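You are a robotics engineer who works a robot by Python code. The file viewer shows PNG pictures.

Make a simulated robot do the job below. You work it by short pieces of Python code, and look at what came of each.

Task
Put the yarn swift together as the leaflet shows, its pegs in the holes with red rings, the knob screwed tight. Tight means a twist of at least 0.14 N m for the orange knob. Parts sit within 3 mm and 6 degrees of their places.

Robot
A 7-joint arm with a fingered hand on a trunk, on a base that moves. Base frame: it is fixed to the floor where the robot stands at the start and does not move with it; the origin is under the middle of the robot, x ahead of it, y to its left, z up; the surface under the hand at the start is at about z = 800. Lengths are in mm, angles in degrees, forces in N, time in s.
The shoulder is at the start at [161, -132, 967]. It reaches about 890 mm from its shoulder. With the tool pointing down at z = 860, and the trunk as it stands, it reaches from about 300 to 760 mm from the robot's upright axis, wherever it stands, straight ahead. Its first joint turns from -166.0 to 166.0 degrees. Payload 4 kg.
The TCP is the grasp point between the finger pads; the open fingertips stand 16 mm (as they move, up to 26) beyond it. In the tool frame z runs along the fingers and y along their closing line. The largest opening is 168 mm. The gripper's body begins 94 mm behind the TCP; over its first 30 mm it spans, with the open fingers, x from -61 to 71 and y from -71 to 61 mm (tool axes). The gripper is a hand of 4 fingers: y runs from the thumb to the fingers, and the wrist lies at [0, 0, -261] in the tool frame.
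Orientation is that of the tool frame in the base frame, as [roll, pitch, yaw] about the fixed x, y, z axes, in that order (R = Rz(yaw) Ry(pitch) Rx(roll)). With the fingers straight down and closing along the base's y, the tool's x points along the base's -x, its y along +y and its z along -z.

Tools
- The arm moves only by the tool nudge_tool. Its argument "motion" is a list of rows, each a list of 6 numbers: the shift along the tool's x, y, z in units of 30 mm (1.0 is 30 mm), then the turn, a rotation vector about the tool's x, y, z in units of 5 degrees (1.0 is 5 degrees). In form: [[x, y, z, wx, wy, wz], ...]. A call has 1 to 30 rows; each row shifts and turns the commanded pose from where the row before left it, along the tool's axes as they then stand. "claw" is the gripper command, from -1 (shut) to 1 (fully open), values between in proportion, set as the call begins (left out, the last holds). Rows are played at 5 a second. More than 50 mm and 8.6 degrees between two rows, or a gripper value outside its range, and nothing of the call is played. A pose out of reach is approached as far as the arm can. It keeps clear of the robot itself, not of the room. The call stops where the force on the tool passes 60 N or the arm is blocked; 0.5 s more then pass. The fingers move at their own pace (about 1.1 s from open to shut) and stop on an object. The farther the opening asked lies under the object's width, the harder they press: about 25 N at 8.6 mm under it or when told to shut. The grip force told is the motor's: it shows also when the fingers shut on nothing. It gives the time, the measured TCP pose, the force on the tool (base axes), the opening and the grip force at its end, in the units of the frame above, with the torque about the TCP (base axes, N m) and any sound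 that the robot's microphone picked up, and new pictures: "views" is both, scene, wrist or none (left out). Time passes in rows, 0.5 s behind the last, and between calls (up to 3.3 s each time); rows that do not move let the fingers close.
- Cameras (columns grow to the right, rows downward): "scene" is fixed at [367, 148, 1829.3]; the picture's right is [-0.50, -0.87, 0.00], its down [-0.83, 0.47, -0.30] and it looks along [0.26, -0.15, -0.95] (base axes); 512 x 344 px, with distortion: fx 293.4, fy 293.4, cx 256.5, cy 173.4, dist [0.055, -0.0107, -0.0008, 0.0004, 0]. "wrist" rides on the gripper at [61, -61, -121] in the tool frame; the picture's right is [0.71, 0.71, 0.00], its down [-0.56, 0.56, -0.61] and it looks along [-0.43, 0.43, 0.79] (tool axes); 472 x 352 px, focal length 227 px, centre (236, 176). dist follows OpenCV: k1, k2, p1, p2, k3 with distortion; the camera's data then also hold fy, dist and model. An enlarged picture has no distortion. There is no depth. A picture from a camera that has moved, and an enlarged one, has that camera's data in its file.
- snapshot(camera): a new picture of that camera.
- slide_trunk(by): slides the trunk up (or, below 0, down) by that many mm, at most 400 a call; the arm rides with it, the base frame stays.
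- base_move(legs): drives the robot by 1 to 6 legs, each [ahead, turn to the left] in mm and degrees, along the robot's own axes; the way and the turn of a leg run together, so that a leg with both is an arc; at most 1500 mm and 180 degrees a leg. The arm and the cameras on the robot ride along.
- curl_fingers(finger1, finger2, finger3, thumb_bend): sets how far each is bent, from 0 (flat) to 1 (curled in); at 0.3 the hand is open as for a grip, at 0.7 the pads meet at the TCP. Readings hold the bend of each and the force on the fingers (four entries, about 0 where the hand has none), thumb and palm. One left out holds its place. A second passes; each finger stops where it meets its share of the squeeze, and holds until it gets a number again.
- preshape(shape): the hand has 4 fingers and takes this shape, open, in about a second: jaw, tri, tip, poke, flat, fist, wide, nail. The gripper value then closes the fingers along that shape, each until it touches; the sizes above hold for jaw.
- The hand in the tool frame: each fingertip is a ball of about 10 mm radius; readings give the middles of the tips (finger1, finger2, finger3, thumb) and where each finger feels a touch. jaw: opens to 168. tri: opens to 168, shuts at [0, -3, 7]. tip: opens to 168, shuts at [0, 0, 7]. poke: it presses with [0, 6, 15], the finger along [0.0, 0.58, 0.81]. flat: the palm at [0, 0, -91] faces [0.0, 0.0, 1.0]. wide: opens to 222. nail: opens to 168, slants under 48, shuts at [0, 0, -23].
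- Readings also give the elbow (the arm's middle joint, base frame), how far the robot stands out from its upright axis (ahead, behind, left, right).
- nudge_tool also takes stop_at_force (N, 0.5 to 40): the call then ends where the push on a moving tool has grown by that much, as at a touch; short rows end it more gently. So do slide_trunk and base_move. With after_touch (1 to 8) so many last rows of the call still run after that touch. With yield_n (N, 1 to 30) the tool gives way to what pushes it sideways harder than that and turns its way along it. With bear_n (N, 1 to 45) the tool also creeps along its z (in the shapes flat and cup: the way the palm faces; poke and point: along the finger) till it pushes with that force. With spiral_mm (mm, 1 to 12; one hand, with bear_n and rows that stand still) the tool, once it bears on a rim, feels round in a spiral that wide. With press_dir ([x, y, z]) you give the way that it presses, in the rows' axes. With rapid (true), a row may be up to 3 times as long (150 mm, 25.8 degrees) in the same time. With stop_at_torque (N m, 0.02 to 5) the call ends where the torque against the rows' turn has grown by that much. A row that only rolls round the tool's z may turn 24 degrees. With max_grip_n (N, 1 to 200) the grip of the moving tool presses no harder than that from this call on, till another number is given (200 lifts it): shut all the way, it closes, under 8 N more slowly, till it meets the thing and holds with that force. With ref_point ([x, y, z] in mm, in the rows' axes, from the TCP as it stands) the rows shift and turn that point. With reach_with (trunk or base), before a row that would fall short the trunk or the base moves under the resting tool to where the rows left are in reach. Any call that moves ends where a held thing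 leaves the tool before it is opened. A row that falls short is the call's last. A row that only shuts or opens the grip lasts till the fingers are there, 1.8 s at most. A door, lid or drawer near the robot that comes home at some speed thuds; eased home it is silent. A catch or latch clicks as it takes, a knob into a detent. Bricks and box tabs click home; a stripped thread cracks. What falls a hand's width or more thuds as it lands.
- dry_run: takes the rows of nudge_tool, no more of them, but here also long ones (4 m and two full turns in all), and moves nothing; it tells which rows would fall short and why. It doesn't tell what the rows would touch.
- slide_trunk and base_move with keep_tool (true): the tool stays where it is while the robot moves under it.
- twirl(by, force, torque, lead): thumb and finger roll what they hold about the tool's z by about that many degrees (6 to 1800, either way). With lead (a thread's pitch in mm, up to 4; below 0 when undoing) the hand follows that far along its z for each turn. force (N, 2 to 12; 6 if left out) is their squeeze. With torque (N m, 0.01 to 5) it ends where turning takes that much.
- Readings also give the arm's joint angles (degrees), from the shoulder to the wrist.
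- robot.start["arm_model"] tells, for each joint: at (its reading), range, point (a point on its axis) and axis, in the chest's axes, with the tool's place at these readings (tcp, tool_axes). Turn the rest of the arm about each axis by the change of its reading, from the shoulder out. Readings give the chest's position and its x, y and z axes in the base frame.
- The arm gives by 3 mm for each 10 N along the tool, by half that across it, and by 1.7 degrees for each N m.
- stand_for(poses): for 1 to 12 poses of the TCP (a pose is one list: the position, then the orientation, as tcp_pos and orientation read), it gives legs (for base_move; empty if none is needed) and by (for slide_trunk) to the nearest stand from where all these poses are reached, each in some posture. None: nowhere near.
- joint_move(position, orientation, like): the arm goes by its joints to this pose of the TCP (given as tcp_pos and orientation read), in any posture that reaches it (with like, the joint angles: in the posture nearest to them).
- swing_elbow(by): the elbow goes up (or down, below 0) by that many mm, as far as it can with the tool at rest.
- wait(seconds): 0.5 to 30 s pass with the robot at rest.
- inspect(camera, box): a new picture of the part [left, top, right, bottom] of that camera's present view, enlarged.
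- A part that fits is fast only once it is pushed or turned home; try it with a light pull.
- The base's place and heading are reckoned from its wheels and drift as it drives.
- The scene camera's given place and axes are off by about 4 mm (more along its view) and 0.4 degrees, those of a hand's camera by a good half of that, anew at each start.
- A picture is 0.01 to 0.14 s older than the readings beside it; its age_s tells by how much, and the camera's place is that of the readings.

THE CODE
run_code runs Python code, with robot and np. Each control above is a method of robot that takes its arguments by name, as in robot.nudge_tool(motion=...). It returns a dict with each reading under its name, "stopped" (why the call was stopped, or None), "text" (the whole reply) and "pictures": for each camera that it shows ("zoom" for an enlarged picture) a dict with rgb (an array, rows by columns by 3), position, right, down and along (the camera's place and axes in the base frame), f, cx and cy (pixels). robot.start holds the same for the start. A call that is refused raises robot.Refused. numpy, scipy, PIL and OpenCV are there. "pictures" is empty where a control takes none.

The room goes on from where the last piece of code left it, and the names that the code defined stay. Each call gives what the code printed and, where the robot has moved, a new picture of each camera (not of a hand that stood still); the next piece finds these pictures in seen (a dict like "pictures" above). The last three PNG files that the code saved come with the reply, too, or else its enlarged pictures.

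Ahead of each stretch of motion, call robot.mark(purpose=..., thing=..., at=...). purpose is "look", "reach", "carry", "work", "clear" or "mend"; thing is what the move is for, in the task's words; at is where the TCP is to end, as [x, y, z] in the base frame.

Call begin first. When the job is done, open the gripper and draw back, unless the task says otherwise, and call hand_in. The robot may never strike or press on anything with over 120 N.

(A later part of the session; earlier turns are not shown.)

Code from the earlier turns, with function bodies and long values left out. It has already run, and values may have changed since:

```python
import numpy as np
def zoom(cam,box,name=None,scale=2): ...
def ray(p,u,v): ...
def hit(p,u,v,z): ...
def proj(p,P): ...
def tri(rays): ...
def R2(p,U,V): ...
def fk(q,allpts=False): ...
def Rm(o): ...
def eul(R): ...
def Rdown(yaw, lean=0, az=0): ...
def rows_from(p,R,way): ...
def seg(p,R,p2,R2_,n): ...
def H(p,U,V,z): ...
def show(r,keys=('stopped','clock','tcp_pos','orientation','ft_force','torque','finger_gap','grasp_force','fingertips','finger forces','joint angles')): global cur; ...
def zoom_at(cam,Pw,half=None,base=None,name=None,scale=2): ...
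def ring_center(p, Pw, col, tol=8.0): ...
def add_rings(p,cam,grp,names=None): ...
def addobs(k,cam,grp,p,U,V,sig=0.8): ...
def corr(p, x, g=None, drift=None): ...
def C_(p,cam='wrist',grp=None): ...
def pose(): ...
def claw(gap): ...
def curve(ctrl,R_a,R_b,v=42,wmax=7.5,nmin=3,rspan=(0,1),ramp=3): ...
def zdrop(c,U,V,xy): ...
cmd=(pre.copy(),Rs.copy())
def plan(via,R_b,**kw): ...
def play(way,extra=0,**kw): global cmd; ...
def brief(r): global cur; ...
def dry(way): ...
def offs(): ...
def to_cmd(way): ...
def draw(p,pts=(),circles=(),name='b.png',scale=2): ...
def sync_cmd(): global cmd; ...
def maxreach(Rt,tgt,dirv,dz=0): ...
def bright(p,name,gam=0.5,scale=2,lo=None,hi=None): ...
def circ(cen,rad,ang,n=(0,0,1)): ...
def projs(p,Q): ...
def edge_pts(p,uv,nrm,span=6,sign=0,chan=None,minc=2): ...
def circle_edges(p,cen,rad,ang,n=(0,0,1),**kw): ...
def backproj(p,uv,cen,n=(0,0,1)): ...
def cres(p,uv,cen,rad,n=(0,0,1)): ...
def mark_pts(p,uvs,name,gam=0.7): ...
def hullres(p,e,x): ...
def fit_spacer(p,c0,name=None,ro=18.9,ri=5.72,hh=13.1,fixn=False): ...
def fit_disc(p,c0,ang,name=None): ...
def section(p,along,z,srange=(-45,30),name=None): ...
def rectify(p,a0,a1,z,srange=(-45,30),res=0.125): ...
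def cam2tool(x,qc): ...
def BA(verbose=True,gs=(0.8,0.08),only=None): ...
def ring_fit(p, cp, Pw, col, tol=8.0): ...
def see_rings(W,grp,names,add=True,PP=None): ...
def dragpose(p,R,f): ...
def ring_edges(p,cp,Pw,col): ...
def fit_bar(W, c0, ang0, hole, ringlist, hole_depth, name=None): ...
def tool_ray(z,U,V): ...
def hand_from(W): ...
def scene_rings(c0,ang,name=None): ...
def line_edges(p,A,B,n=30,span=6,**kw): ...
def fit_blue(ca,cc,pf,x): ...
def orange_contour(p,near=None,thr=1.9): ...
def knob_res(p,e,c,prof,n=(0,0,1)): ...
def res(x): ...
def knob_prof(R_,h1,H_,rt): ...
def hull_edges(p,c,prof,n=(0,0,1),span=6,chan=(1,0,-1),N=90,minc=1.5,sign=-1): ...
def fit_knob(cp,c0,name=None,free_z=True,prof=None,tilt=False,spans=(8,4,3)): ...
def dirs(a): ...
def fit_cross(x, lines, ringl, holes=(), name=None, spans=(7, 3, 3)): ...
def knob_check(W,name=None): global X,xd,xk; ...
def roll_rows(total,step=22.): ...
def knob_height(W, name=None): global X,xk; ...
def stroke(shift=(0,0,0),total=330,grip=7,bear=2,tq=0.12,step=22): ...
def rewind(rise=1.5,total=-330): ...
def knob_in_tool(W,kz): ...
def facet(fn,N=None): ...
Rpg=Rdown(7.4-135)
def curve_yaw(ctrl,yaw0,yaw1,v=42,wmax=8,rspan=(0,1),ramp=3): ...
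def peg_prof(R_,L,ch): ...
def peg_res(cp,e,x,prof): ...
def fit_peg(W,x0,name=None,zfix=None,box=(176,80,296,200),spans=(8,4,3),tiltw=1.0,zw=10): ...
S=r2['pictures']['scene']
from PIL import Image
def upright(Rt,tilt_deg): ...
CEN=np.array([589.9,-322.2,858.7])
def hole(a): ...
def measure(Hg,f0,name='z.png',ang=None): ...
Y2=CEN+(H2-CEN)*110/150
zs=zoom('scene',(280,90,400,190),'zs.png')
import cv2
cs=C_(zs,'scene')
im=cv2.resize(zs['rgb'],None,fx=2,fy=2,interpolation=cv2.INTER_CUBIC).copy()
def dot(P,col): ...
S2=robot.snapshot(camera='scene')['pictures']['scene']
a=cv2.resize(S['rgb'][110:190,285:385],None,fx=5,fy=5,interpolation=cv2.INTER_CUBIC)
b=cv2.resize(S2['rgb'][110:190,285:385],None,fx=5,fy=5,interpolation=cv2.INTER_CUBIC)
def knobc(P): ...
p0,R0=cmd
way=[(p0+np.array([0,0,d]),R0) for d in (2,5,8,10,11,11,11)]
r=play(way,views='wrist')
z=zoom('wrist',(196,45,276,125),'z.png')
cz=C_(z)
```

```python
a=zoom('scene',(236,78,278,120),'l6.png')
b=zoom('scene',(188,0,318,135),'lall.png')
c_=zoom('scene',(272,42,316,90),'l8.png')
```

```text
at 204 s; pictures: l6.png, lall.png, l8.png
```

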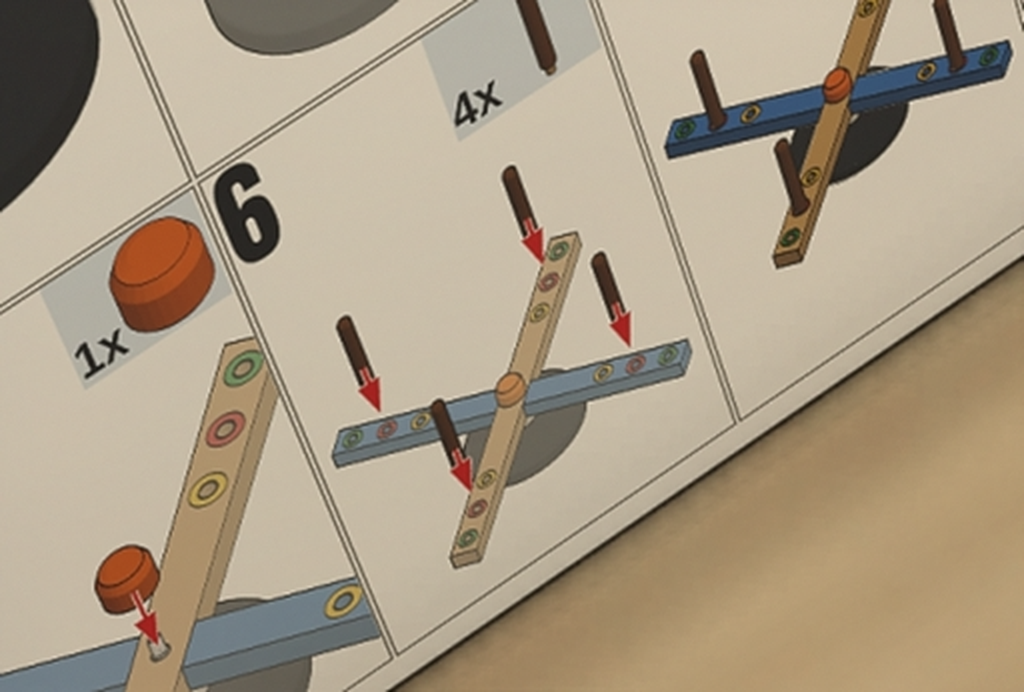

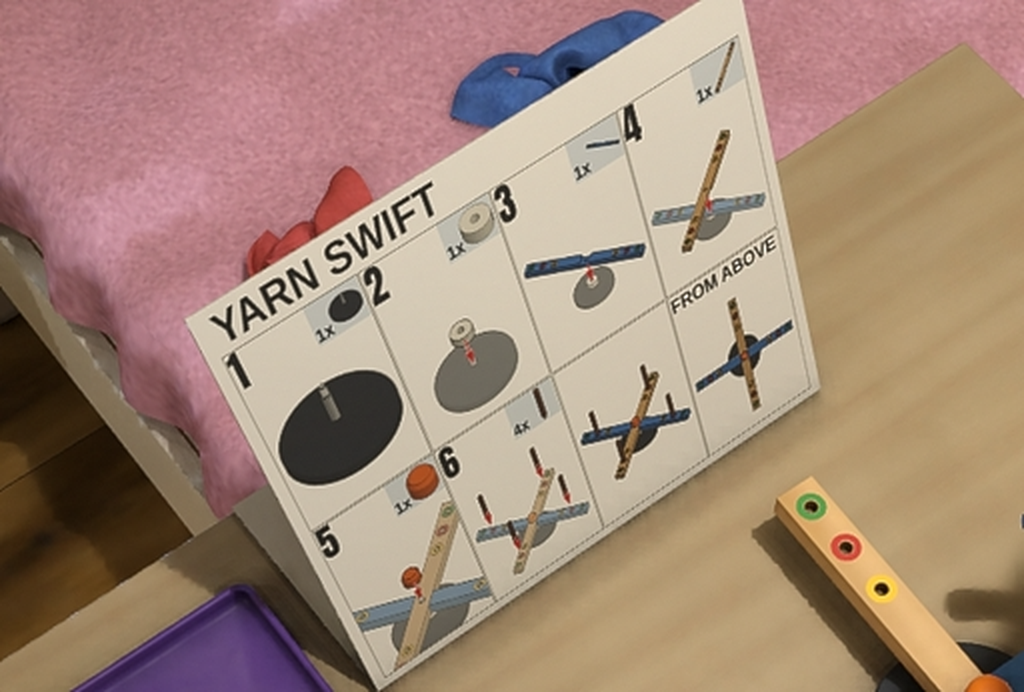

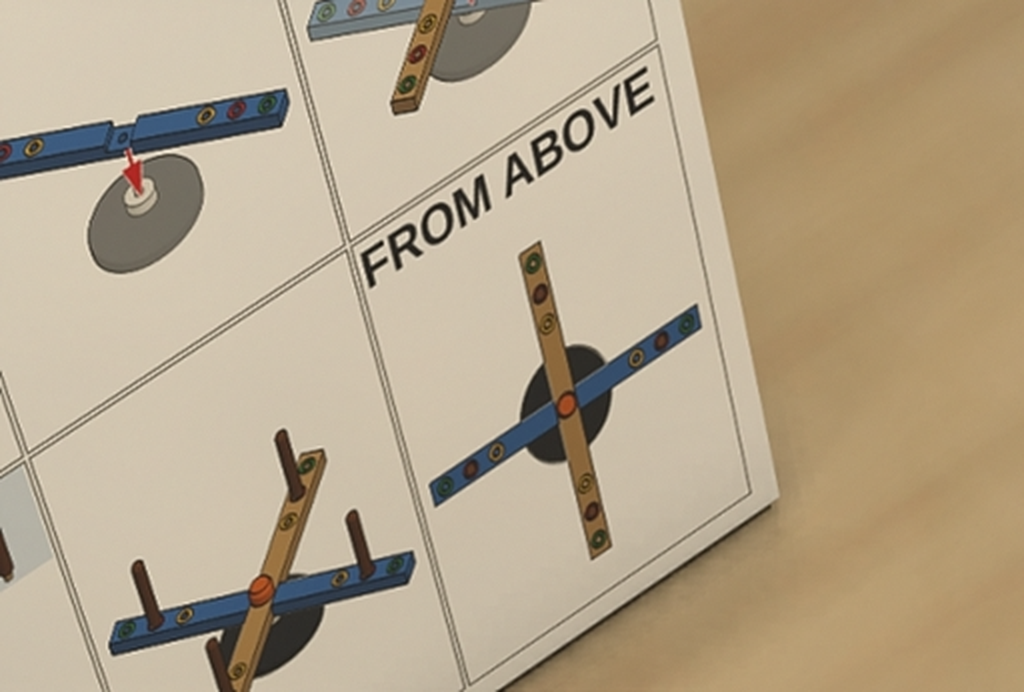

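```python
p0,R0=cmd
way=[(p0+np.array([0,0,-d]),R0) for d in (2,5,8,10.5,12.5,14,15.5,17,17,17)]
r=play(way,views='both',stop_at_force=10); W=r['pictures']['wrist']
print(r['text'][:600])
z=zoom('wrist',(196,45,276,125),'z.png'); cz=C_(z)
print(hand_from(z)[0]); print(ring_fit(z,cz,Y2,'Y'))
z2=zoom('wrist',(216,95,256,125),'z2.png')
zs2=zoom('scene',(280,90,400,190),'zs.png')
```

```text
clock: 206.1
tcp_pos: [601.3, -470.8, 925.2]
orientation: [178.5, 0.5, 52.6]
ft_force: [0.0, -1.1, 7.2]
mean force: [0.16, -0.23, 7.55]
torque: [0.01, -0.04, -0.01]
finger_gap: 15.3
grasp_force: 12.3
finger forces: [0.0, 12.8, 0.1, 0.1, 12.0, 0.1]
fingertips: [[97.4, -0.1, 5.2], [-0.7, 15.1, 5.4], [-97.8, 0.0, 3.6], [0.2, -14.1, 6.2]]
touch: [-, [0.7, 9.7, 5.4], -, [-0.3, -6.7, 6.1]]
joint angles: [38.4, 25.6, 37.5, 70.2, 0.1, 70.9, -19.7]
joints allow a turn about the tool's z of: [190.0, -160.0]
chest position: [138.8, 11.2, 1051.5]
meas-cmd [ 0.07 -0.76  2.89] [-0.18, -0.21, 0.06]
clock: 206.1
tcp_pos: [601.3, -470.8, 925.2]
orientation: [178.5, 0.5, 52.6]
ft_force: [0.0, -1.1, 7.2]
mean force: [0.16, -0.23, 7.55]
torque: [0.01, -0.04, -0.01]
finger_gap: 15.3
grasp_force: 12.3
shape: tip
bend: [0.27, 0.68, 0.27, 0.67]
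finger forces: [0.0, 12.8, 0.1, 0.1, 12.0, 0.1]
fingertips: [[97.4, -0.1, 5.2], [-0.7, 15.1, 5.4], [-97.8, 0.0, 3.6], [0.2, -14.1, 6.2]]
touch: [-, [0.7, 9.7, 5.4], -, [-0.3, -6.7, 6.1]]
joint angles: [38.4, 25.6, 37.5, 70.2, 0.1, 70.9, -19.7]
elbow: [444.8, -226.0, 1231.9]
joints allow a turn about the tool's z of: [190.0, -160.0]
trunk travel left (down,
[ 601.65 -470.74  926.46]
(array([250.12, 114.04]), array([ 599.88, -431.51,  858.7 ]), np.float64(10.381458576449132), np.float64(1.0))
at 206 s; pictures: scene, wrist, z.png, z2.png, zs.png
```

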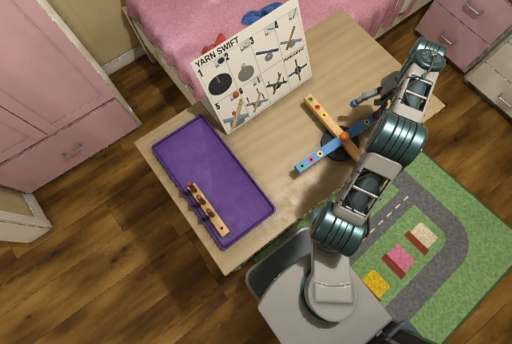

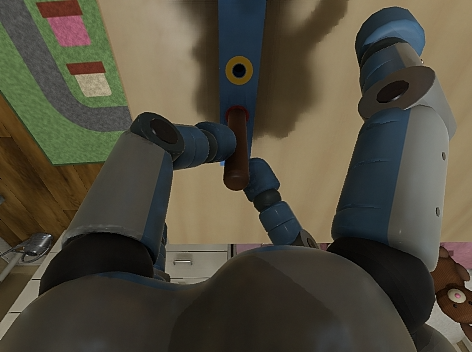

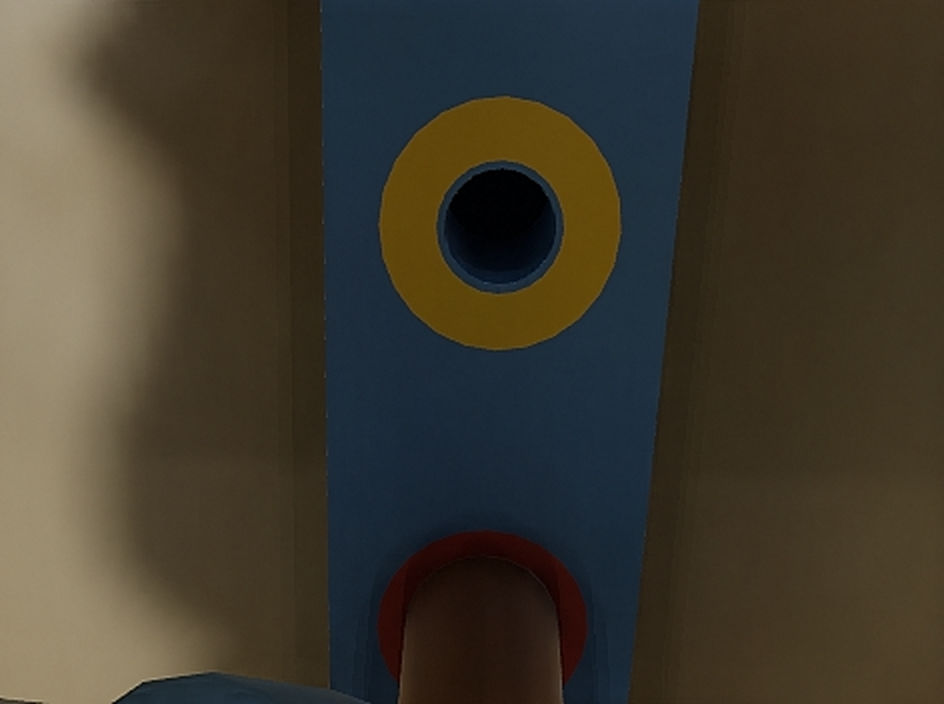

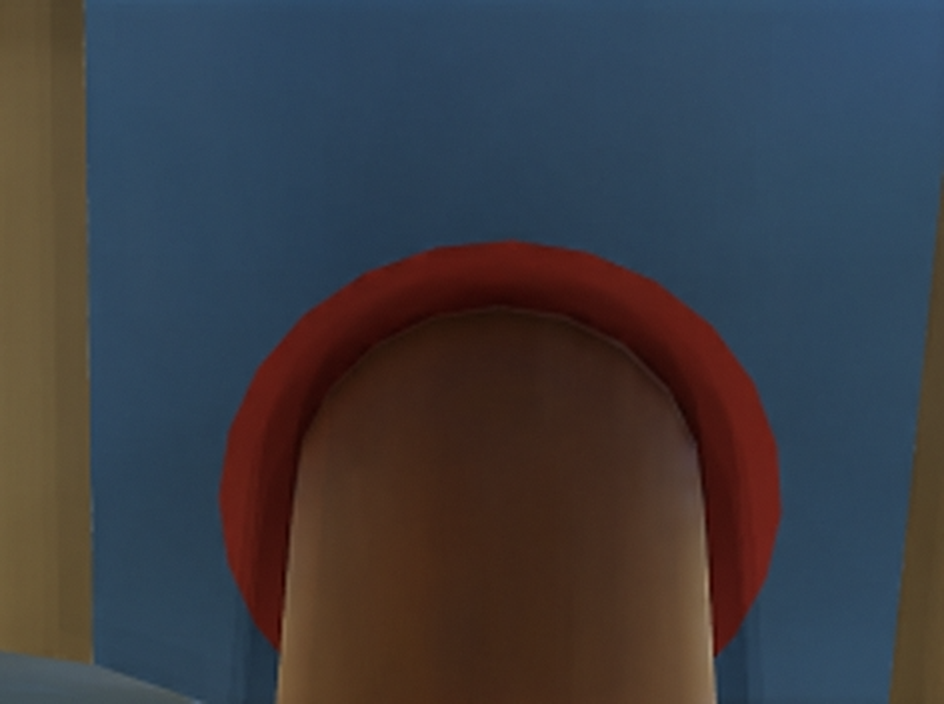

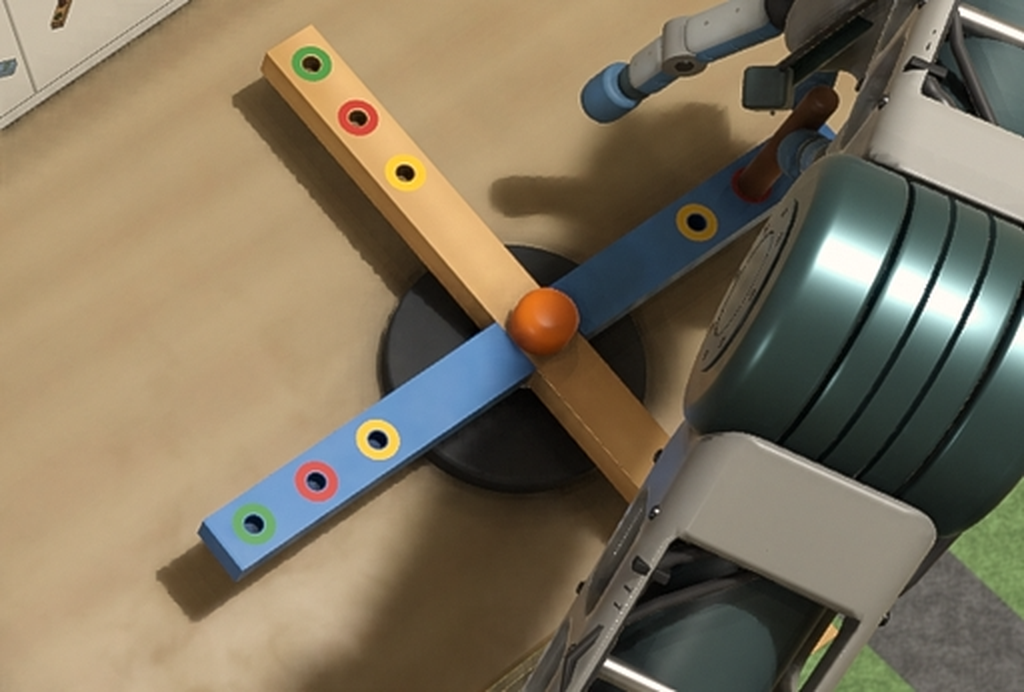

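```python
p0,R0=cmd
robot.mark(purpose='clear',thing='first peg',at=[601.3,-470.5,978])
way=[(p0+np.array([0,0,d]),R0) for d in (2,5,8,9)]
r=play(way)
p0,R0=cmd
way=[(p0,R0)]*2+[(p0+np.array([0,0,d]),R0) for d in (2,8,18,30,40,46)]
r=play(way,claw=claw(36),views='both'); W=r['pictures']['wrist']
Image.fromarray(W['rgb']).resize((944,704),Image.LANCZOS).save('w.png')
zs2=zoom('scene',(280,80,420,200),'zs.png')
z=zoom('wrist',(186,45,286,185),'z.png')
```

```text
clock: 207.2
tcp_pos: [602.4, -470.3, 930.5]
orientation: [178.8, 0.5, 52.6]
ft_force: [0.4, 0.7, 0.2]
torque: [0.01, 0.01, -0.01]
finger_gap: 15.4
grasp_force: 12.3
finger forces: [0.0, 11.1, 0.0, 0.0, 11.2, 0.0]
fingertips: [[97.4, -0.1, 5.2], [-0.7, 15.1, 5.4], [-97.8, 0.0, 3.6], [0.2, -14.1, 6.2]]
touch: [-, [-0.7, 8.8, 4.8], -, [0.2, -6.8, 6.4]]
joint angles: [38.6, 25.3, 37.3, 69.5, 0.2, 72.1, -19.6]
joints allow a turn about the tool's z of: [190.0, -160.0]
chest position: [139.2, 10.8, 1051.4]
meas-cmd [ 1.17 -0.26 -0.81] [0.0, 0.02, 0.05]
clock: 209.9
tcp_pos: [599.5, -469.3, 976.2]
orientation: [178.8, 0.5, 52.7]
ft_force: [0.5, -0.8, 0.1]
torque: [0.01, 0.02, 0.0]
finger_gap: 35.9
grasp_force: 0.0
finger forces: [0.0, 0.0, 0.0, 0.1, 0.0, 0.0]
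fingertips: [[124.1, 0.6, -12.7], [0.4, 27.8, 7.0], [-123.7, -0.1, -11.7], [0.1, -27.7, 6.8]]
joint angles: [40.3, 23.2, 35.4, 63.4, 0.4, 80.0, -19.3]
joints allow a turn about the tool's z of: [250.0, -160.0]
chest position: [139.3, 10.7, 1051.4]
meas-cmd [-1.73  0.74 -1.11] [0.0, 0.02, 0.15]
at 210 s; pictures: scene, wrist, w.png, zs.png, z.png
```

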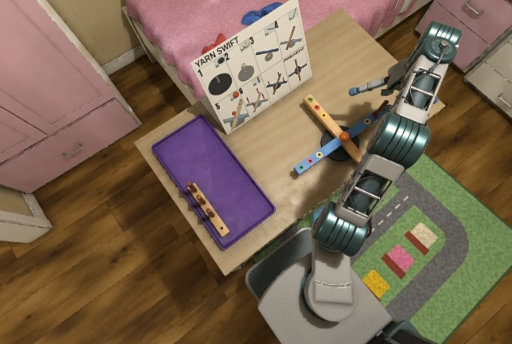

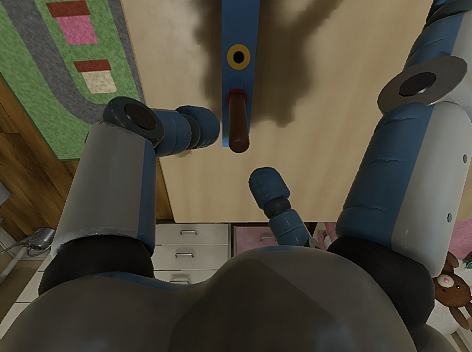

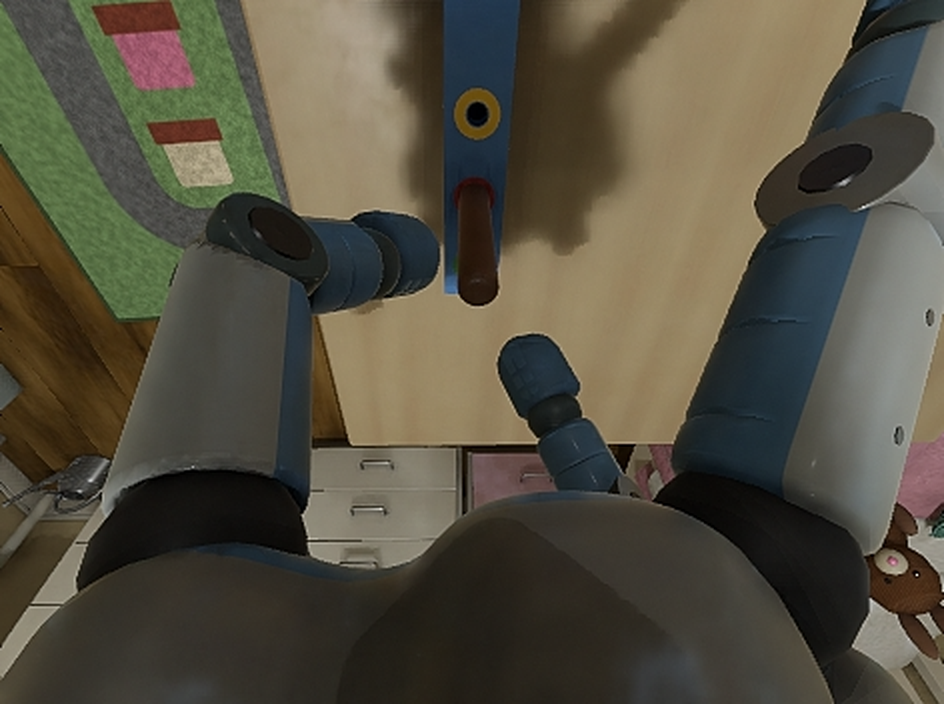

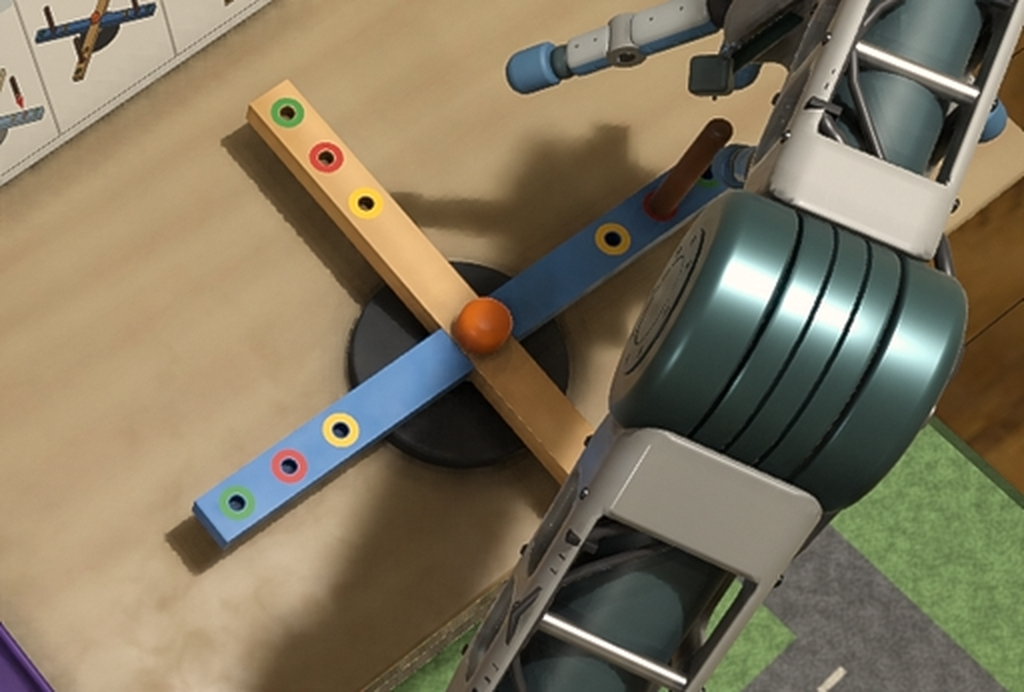

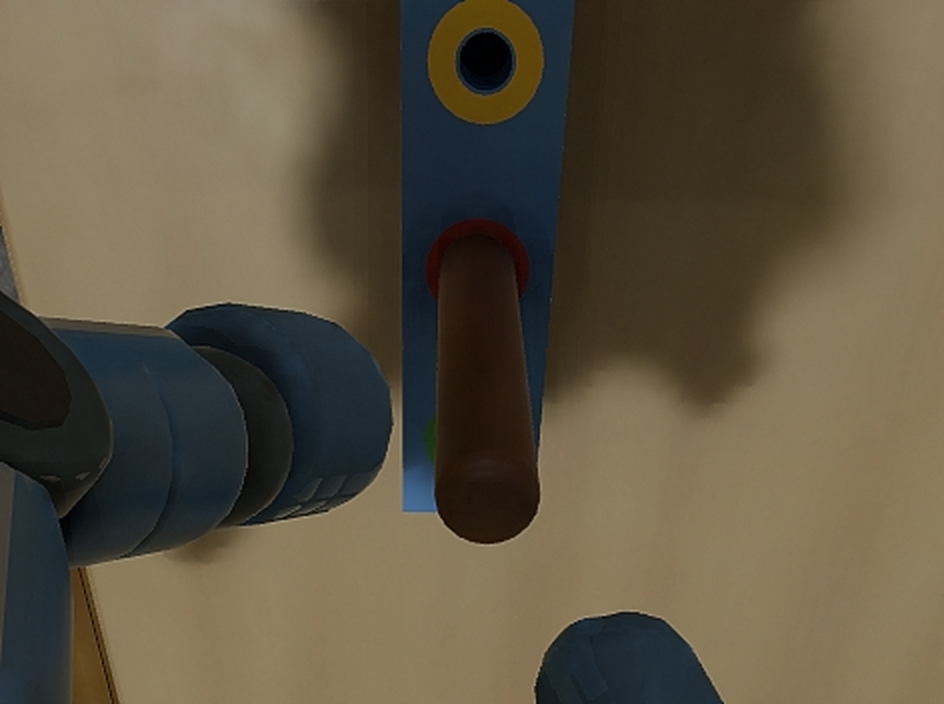

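```python
P2=np.array([583.7,213.8,820.])
Ry=Rpg[:,1]
pre=P2+np.array([0,0,122.])-0.7*Ry
robot.mark(purpose='reach',thing='second peg',at=[583.2,214.2,898])
way=plan([np.array([601,-462,1005.]),np.array([592,-100,1000.]),np.array([pre[0],pre[1]-8,990.]),pre],Rpg)
print(len(way),way[0][0],way[1][0],way[2][0],way[-3][0],way[-2][0])
r=play(way,views='both'); W=r['pictures']['wrist']
Image.fromarray(W['rgb']).resize((944,704),Image.LANCZOS).save('w.png')
x,zz=fit_peg(W,[583.7,213.8,821,0,0],name='pz.png',zfix=821,zw=1,box=(186,65,286,175))
print(hand_from(W)[0])
print(scene_rings(CEN,4.9))
```

```text
20 [ 601.01 -461.42  983.07] [ 600.41 -437.92  988.02] [ 599.46 -400.71  991.78] [583.69 192.25 959.8 ] [583.22 210.49 948.96]
clock: 215.0
tcp_pos: [582.4, 213.8, 941.9]
orientation: [179.9, 0.1, 52.3]
ft_force: [-0.9, 0.1, 0.1]
torque: [-0.01, -0.01, 0.01]
finger_gap: 35.9
grasp_force: 0.2
finger forces: [0.0, 0.0, 0.0, 0.0, 0.0, 0.0]
fingertips: [[124.1, 0.6, -12.7], [0.4, 27.8, 7.0], [-123.7, -0.1, -11.7], [0.1, -27.7, 6.8]]
joint angles: [-33.6, 26.1, -4.4, 125.2, -1.8, 59.7, 53.7]
joints allow a turn about the tool's z of: [120.0, -250.0]
chest position: [129.1, 23.2, 1052.0]
meas-cmd [-0.75 -0.43 -0.1 ] [-0.14, -0.02, -0.1]
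peg foot [583.09 213.34 820.96] tilt [ 0.07 -0.1 ] in tool [  0.07  -0.51 121.82] res 0.03216110165335806 198
[583.37 213.06 942.77]
scene: centre [ 589.74 -321.38  858.7 ] heading 5.74 scale 1.0006 [ 150  190  110 -150 -190 -110]
[[   1.      0.1     0.  ]
 [ 589.74 -321.38  858.7 ]]
at 215 s; pictures: scene, wrist, w.png, pz.png
```

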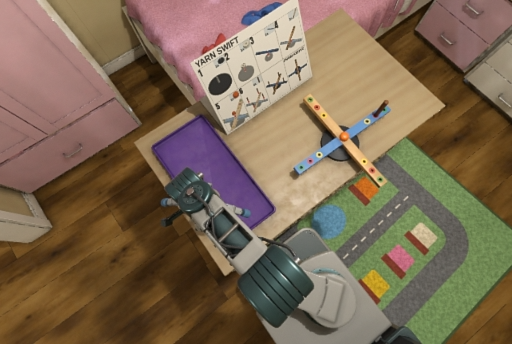

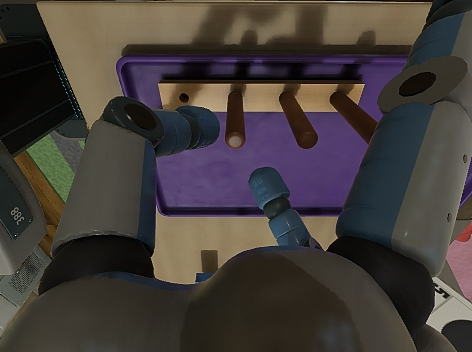

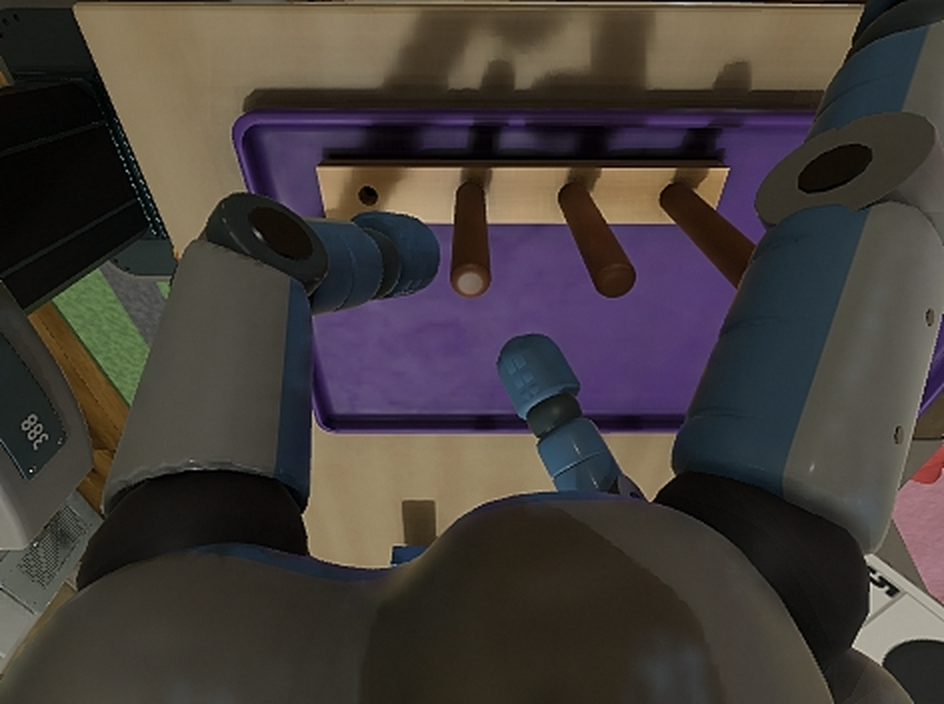

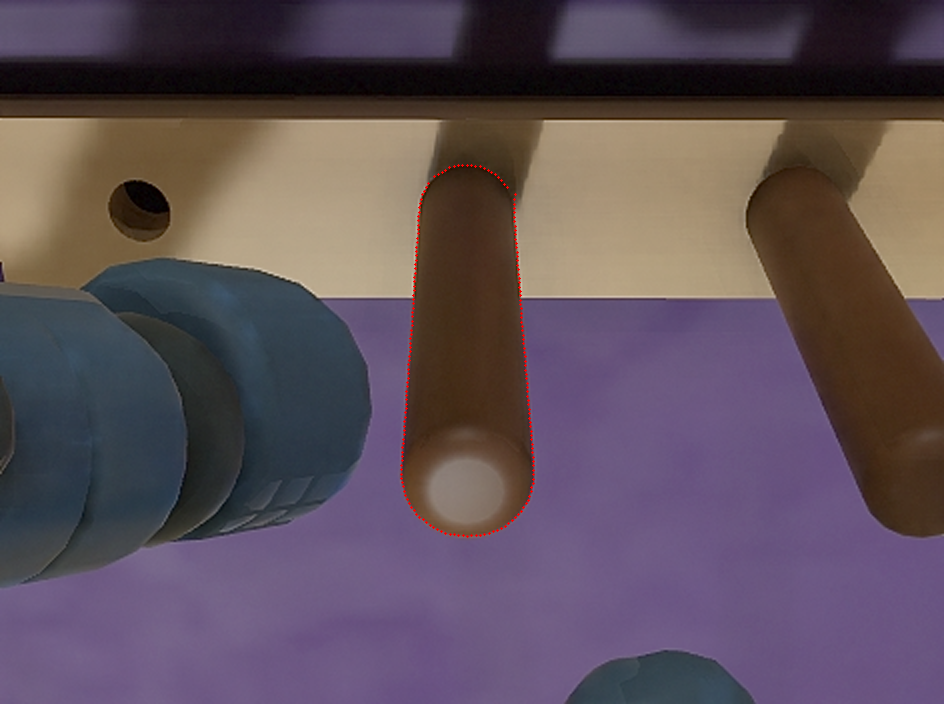

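```python
p0,R0=cmd
p1=p0+np.array([0,0,-45.5])-1.0*R0[:,1]
way=[(p0+(p1-p0)*a,R0) for a in (0.1,0.35,0.65,0.88,1.0)]
r=play(way,views='wrist'); W=r['pictures']['wrist']
x,zz=fit_peg(W,[583.1,213.3,821,0,0],name='pz.png',zfix=821,zw=0.3)
print(hand_from(W)[0])
```

```text
clock: 216.4
tcp_pos: [582.2, 215.0, 897.3]
orientation: [179.9, 0.1, 52.3]
ft_force: [-0.4, 0.3, -0.4]
torque: [-0.01, 0.0, 0.0]
finger_gap: 35.9
grasp_force: 0.0
finger forces: [0.0, 0.0, 0.0, 0.0, 0.0, 0.0]
fingertips: [[124.1, 0.6, -12.7], [0.4, 27.8, 7.0], [-123.7, -0.1, -11.7], [0.1, -27.7, 6.8]]
joint angles: [-33.8, 25.9, 0.7, 129.8, -1.4, 50.0, 53.7]
joints allow a turn about the tool's z of: [120.0, -250.0]
chest position: [129.1, 23.3, 1052.0]
meas-cmd [-0.15  0.16  0.8 ] [-0.14, -0.02, -0.1]
peg foot [583.33 214.4  821.02] tilt [ 0.1  -0.22] in tool [-0.66  0.11 75.69] res 0.02757596590333211 197
[583.63 215.08 896.7 ]
at 216 s; pictures: scene, wrist, pz.png
```

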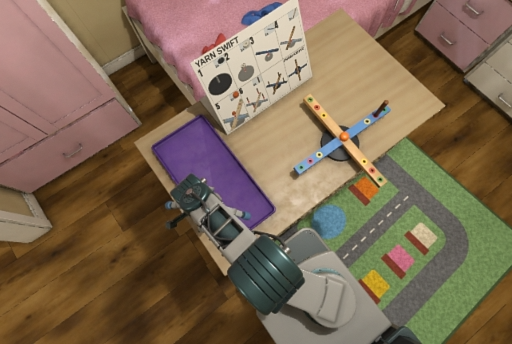

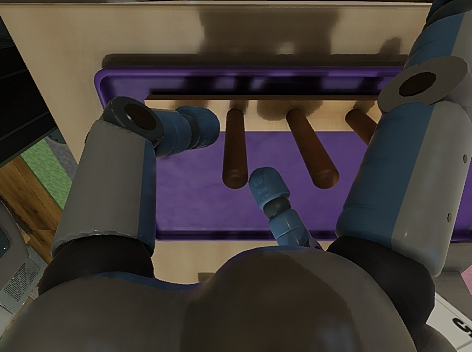

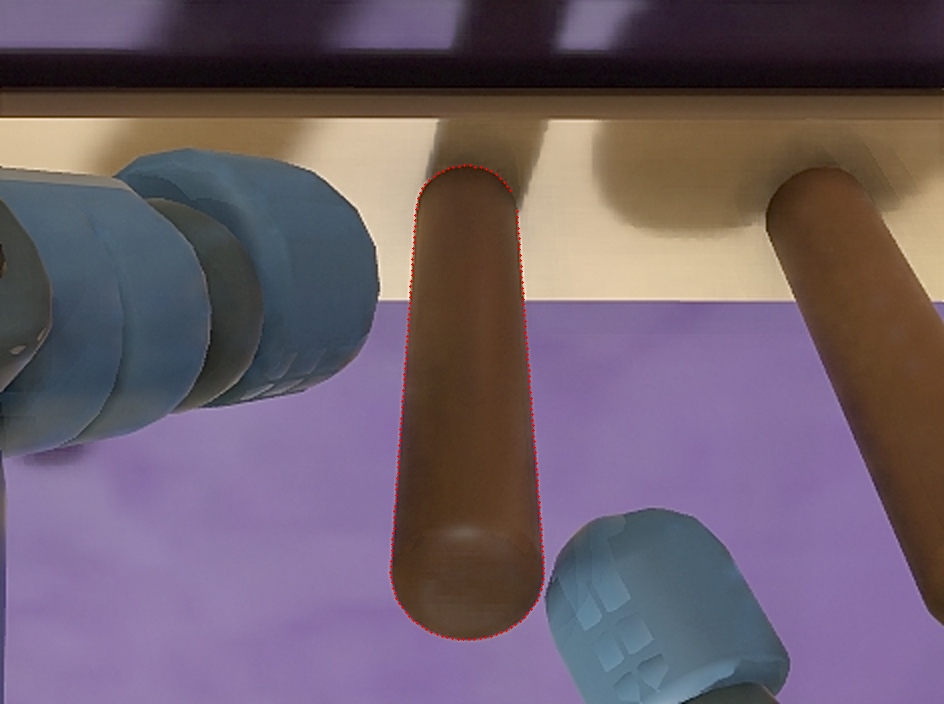

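```python
p0,R0=cmd
p1=p0-0.5*R0[:,0]
r=play([(p1,R0)]*4,claw=-1,max_grip_n=12,views='wrist'); W=r['pictures']['wrist']
x,zz=fit_peg(W,[583.1,213.8,821,0,0],name='pz.png',zfix=821,zw=0.3)
ph,Rh=hand_from(W); f2=Rh.T@(x[:3]-ph); tilt2=np.degrees(x[3:5]); print(f2,tilt2)
```

```text
clock: 218.7
tcp_pos: [582.1, 213.2, 896.4]
orientation: [179.9, 0.1, 52.3]
ft_force: [0.0, 0.0, 0.4]
mean force: [-0.02, -0.12, 0.01]
torque: [-0.02, 0.02, 0.02]
finger_gap: 12.7
grasp_force: 12.2
finger forces: [0.1, 11.7, 0.1, 0.0, 11.5, 0.1]
fingertips: [[101.6, -0.1, 2.2], [0.4, 16.3, 6.3], [-106.1, -0.1, 1.5], [-0.4, -12.6, 5.7]]
touch: [-, [0.0, 10.2, 6.1], -, [-0.2, -5.8, 5.7]]
joint angles: [-33.8, 26.0, 0.4, 130.2, -1.4, 49.8, 53.6]
joints allow a turn about the tool's z of: [120.0, -250.0]
chest position: [129.1, 23.3, 1052.0]
meas-cmd [ 0.05 -1.24 -0.1 ] [-0.14, -0.02, -0.1]
peg foot [584.12 212.56 819.68] tilt [0.78 0.48] in tool [-0.34  1.12 76.76] res 0.062048949526577246 156
[-0.34  1.12 76.76] [0.78 0.48]
at 219 s; pictures: scene, wrist, pz.png
```

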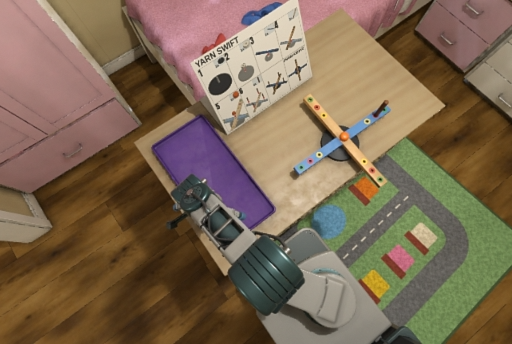

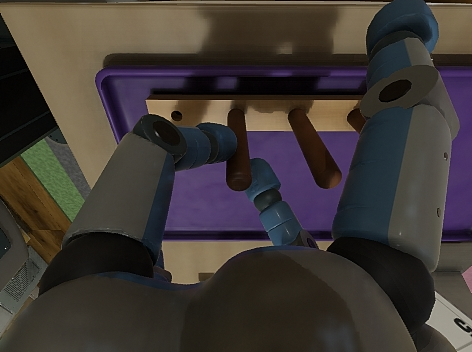

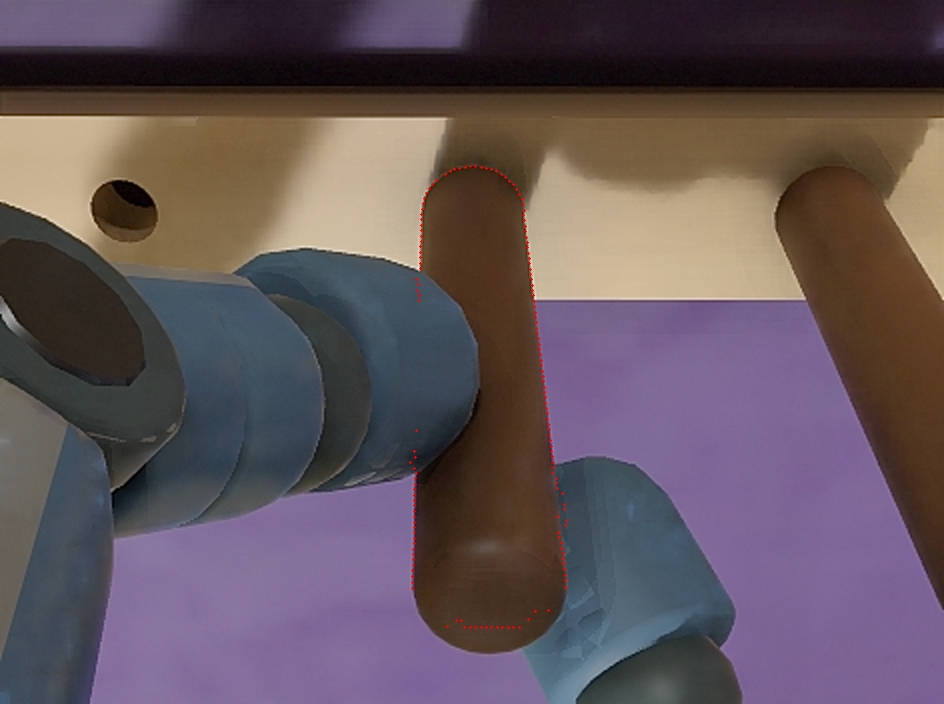

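```python
x,zz=fit_peg(W,[584.0,213.0,821,0.02,-0.015],name='pz.png',zfix=821,zw=0.3,spans=(5,3,2))
ph,Rh=hand_from(W); f2=Rh.T@(x[:3]-ph); tilt2=np.degrees(x[3:5]); print(f2,tilt2)
H1=hole(5.7); print(H1)
p0,R0=cmd
Rn=upright(R0,tilt2)
tgt=H1+np.array([0,0,22])-Rn@f2
lift=[(p0+np.array([0,0,d]),R0) for d in (2,7,15,28)]
sv=cmd
cmd=(lift[-1][0],R0)
way2=curve([lift[-1][0],lift[-1][0]+np.array([0,0,75.]),np.array([640,60,1010.]),np.array([tgt[0]-6,tgt[1]+20,1010.]),tgt],R0,Rn,ramp=2)
cmd=sv
way=lift+way2
for p,_ in way: print(p)
d=dry(way)
```

```text
peg foot [584.01 213.56 822.15] tilt [ 1. -1.] in tool [ 0.39  0.42 74.28] res 0.04266633657132557 173
[ 0.39  0.42 74.28] [ 1. -1.]
[ 739.16 -307.3   858.7 ]
[582.05 214.44 898.5 ]
[582.05 214.44 903.5 ]
[582.05 214.44 911.5 ]
[582.05 214.44 924.5 ]
[583.13 211.48 940.2 ]
[591.49 187.53 965.21]
[603.33 151.9  979.63]
[615.38 114.38 988.02]
[627.31  76.24 993.31]
[639.08  37.83 996.65]
[650.67  -0.73 998.58]
[662.11 -39.38 999.35]
[673.4  -78.07 999.09]
[ 684.54 -116.79  997.82]
[ 695.55 -155.5   995.44]
[ 706.4  -194.14  991.74]
[ 717.08 -232.61  986.16]
[ 727.5 -270.5  977.3]
[ 735.23 -298.75  964.16]
[ 737.29 -306.06  954.95]
20 every row is in reach
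fingertips at the last pose, as now bent (base frame): [[799.0, -226.0, 952.0], [750.0, -316.0, 949.0], [673.0, -390.0, 954.0], [727.0, -298.0, 949.0]]
at 219 s; pictures: scene, wrist, pz.png
```

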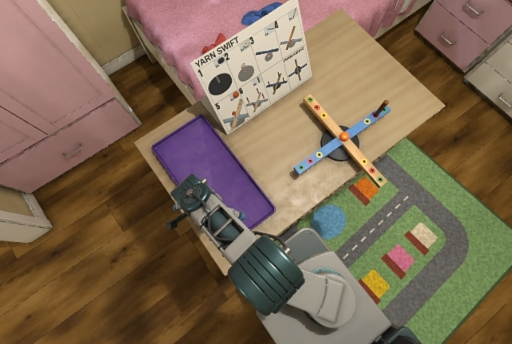

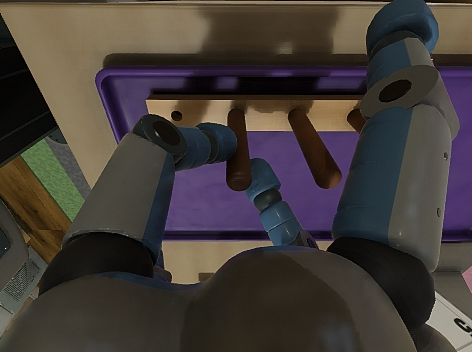

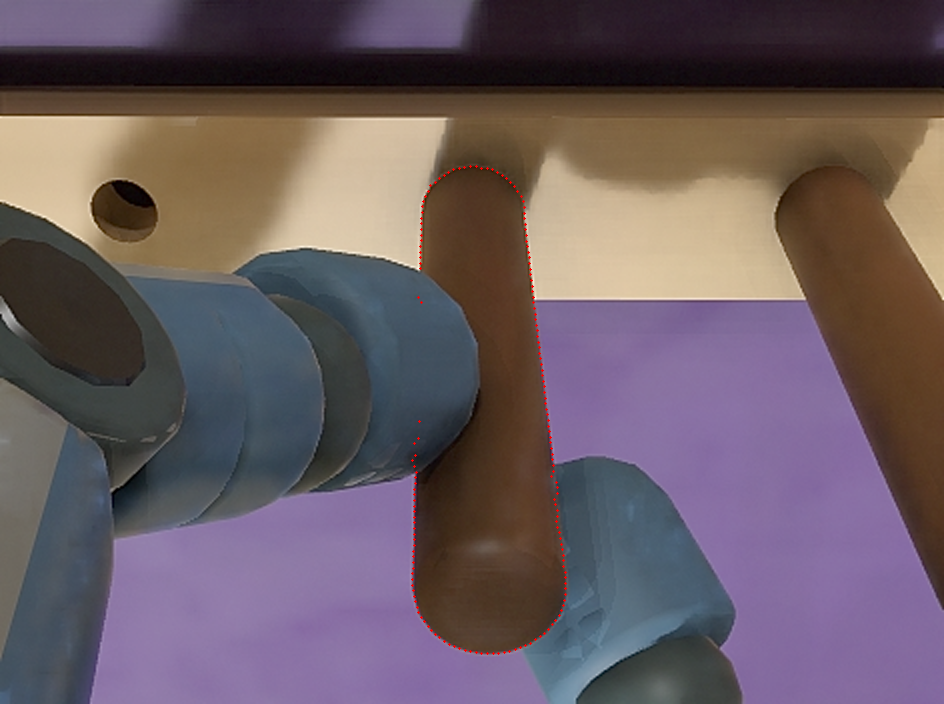

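```python
robot.mark(purpose='carry',thing='second peg',at=[737.5,-306,932])
way[-1]=(way[-1][0]+np.array([0,0,1.0]),way[-1][1])
r=play(way,views='wrist'); W=r['pictures']['wrist']
Image.fromarray(W['rgb']).resize((944,704),Image.LANCZOS).save('w.png')
ph,Rh=hand_from(W); f2=np.array([0.2,0.6,75.0])
ax=Rh@Rn.T@np.array([0,0,1.0])
x,zz=fit_peg(W,list(ph+Rh@f2)+[0,0],zfix=(ph+Rh@f2)[2],zw=30,name='pz.png',spans=(5,3,2))
f2=Rh.T@(x[:3]-ph); print(f2)
z,cz,ph,Rh,c,c2=measure(H1,f2)
```

```text
clock: 223.2
tcp_pos: [737.6, -305.3, 958.4]
orientation: [178.6, 0.1, 52.5]
ft_force: [-0.1, -0.1, -0.5]
torque: [-0.01, 0.01, 0.03]
finger_gap: 12.8
grasp_force: 12.4
finger forces: [0.0, 11.5, 0.0, 0.1, 11.4, 0.1]
fingertips: [[96.8, -0.4, 5.5], [0.4, 16.3, 6.3], [-97.3, -0.3, 4.8], [-0.4, -12.6, 5.7]]
touch: [-, [0.3, 10.6, 5.4], -, [0.6, -5.7, 5.7]]
joint angles: [20.9, 23.1, 34.6, 68.1, 0.1, 75.9, 0.4]
joints allow a turn about the tool's z of: [170.0, -180.0]
chest position: [139.9, 10.2, 1052.9]
meas-cmd [0.31 0.76 2.45] [0.06, -0.05, 0.1]
peg foot [ 741.04 -307.23  883.35] tilt [-0.68 -0.05] in tool [ 0.67  1.38 75.02] res 0.06496751591075167 169
[ 0.67  1.38 75.02]
Traceback (most recent call last):
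  File "code131", line 9, in <module>
    z,cz,ph,Rh,c,c2=measure(H1,f2)
                    ~~~~~~~^^^^^^^
  File "code116", line 4, in measure
    px,c,rad,ok=ring_fit(z,cz,Hg,'R')
    ^^^^^^^^^^^
TypeError: cannot unpack non-iterable NoneType object
at 223 s; pictures: scene, wrist, w.png, pz.png, z.png
```

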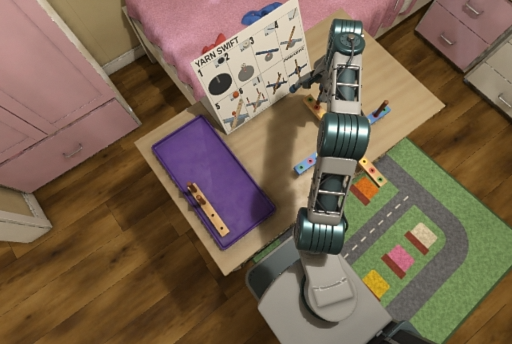

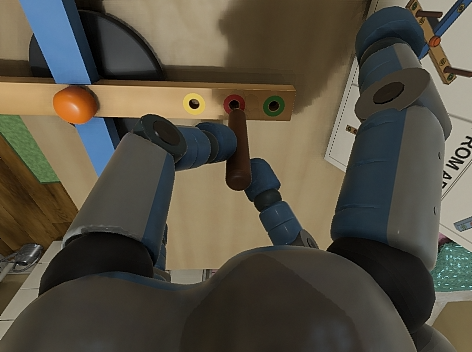

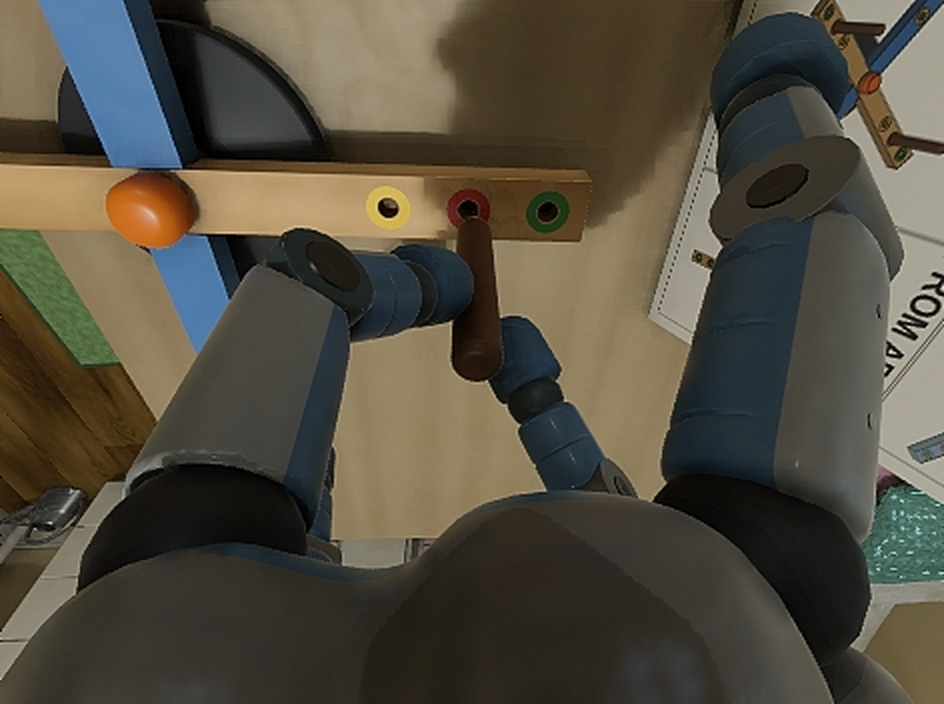

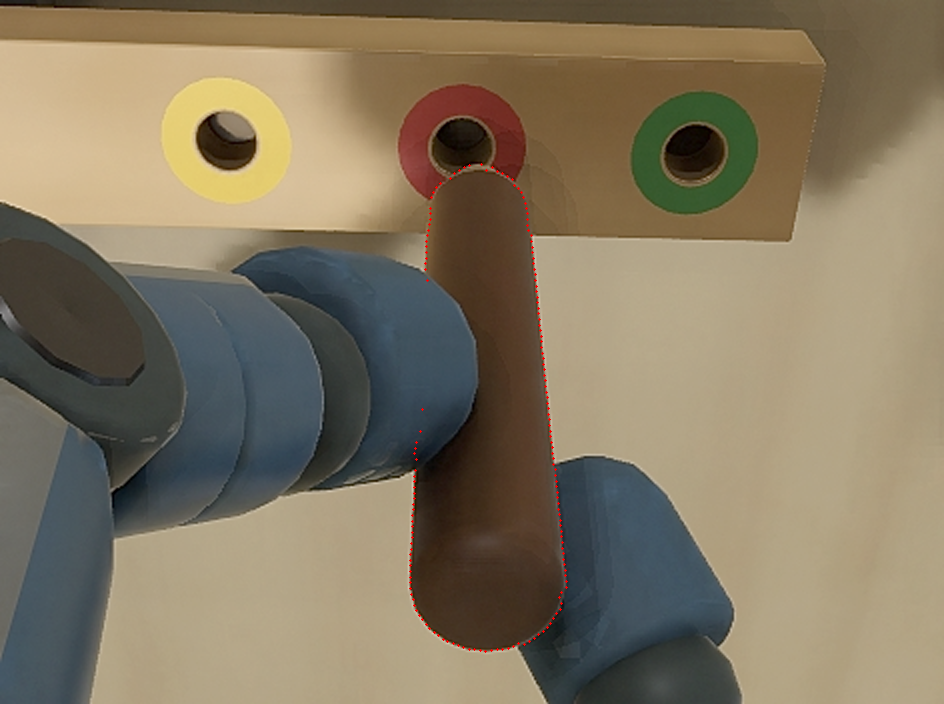

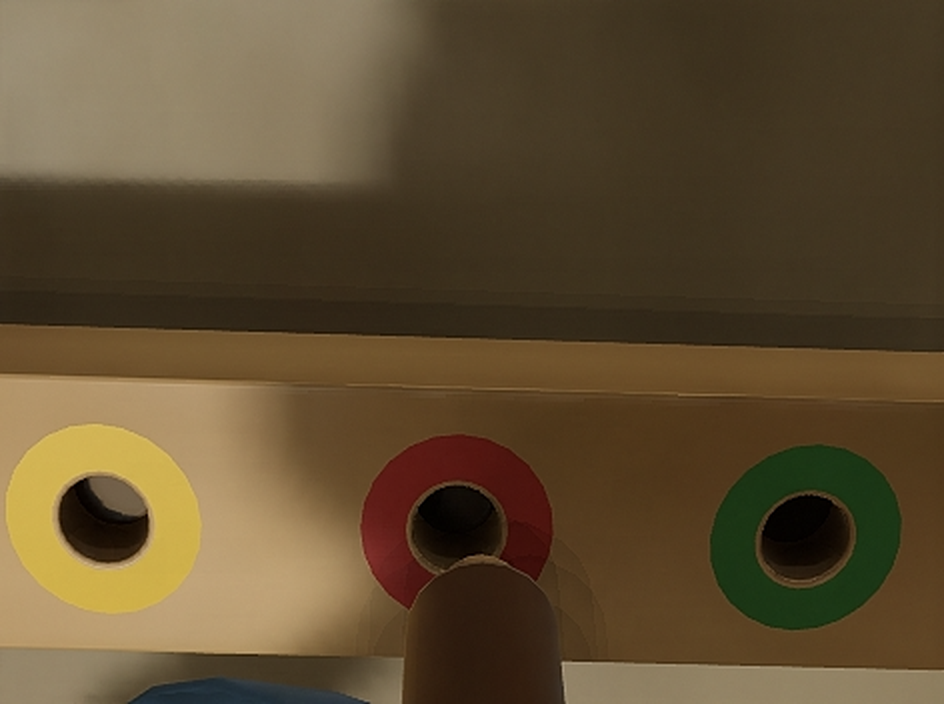

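```python
z=zoom('wrist',(186,75,286,135),'z.png'); cz=C_(z); ph,Rh=hand_from(z)
def wood_rings(z,cz,Hg):
    u=(Hg-CEN)/150
    oy=ring_fit(z,cz,Hg-40*u,'Y'); og=ring_fit(z,cz,Hg+40*u,'G')
    print(oy,og)
    if oy is None or og is None: return None
    m=(oy[1]+og[1])/2; s=np.linalg.norm(oy[1]-og[1])
    m2=cz['position']+(m-cz['position'])*80/s
    print('mid',m,'spacing',s,'by spacing',m2)
    return m,m2
o=wood_rings(z,cz,H1)
foot=ph+Rh@f2; print('hand',ph,'foot',foot)
if o: print(o[0]-foot,o[1]-foot)
```

```text
None (array([414.87, 182.5 ]), array([ 778.37, -302.44,  858.7 ]), np.float64(10.771522933146077), np.float64(1.0))
hand [ 738.1  -305.74  958.31] foot [ 741.04 -307.23  883.35]
at 223 s; pictures: z.png
```

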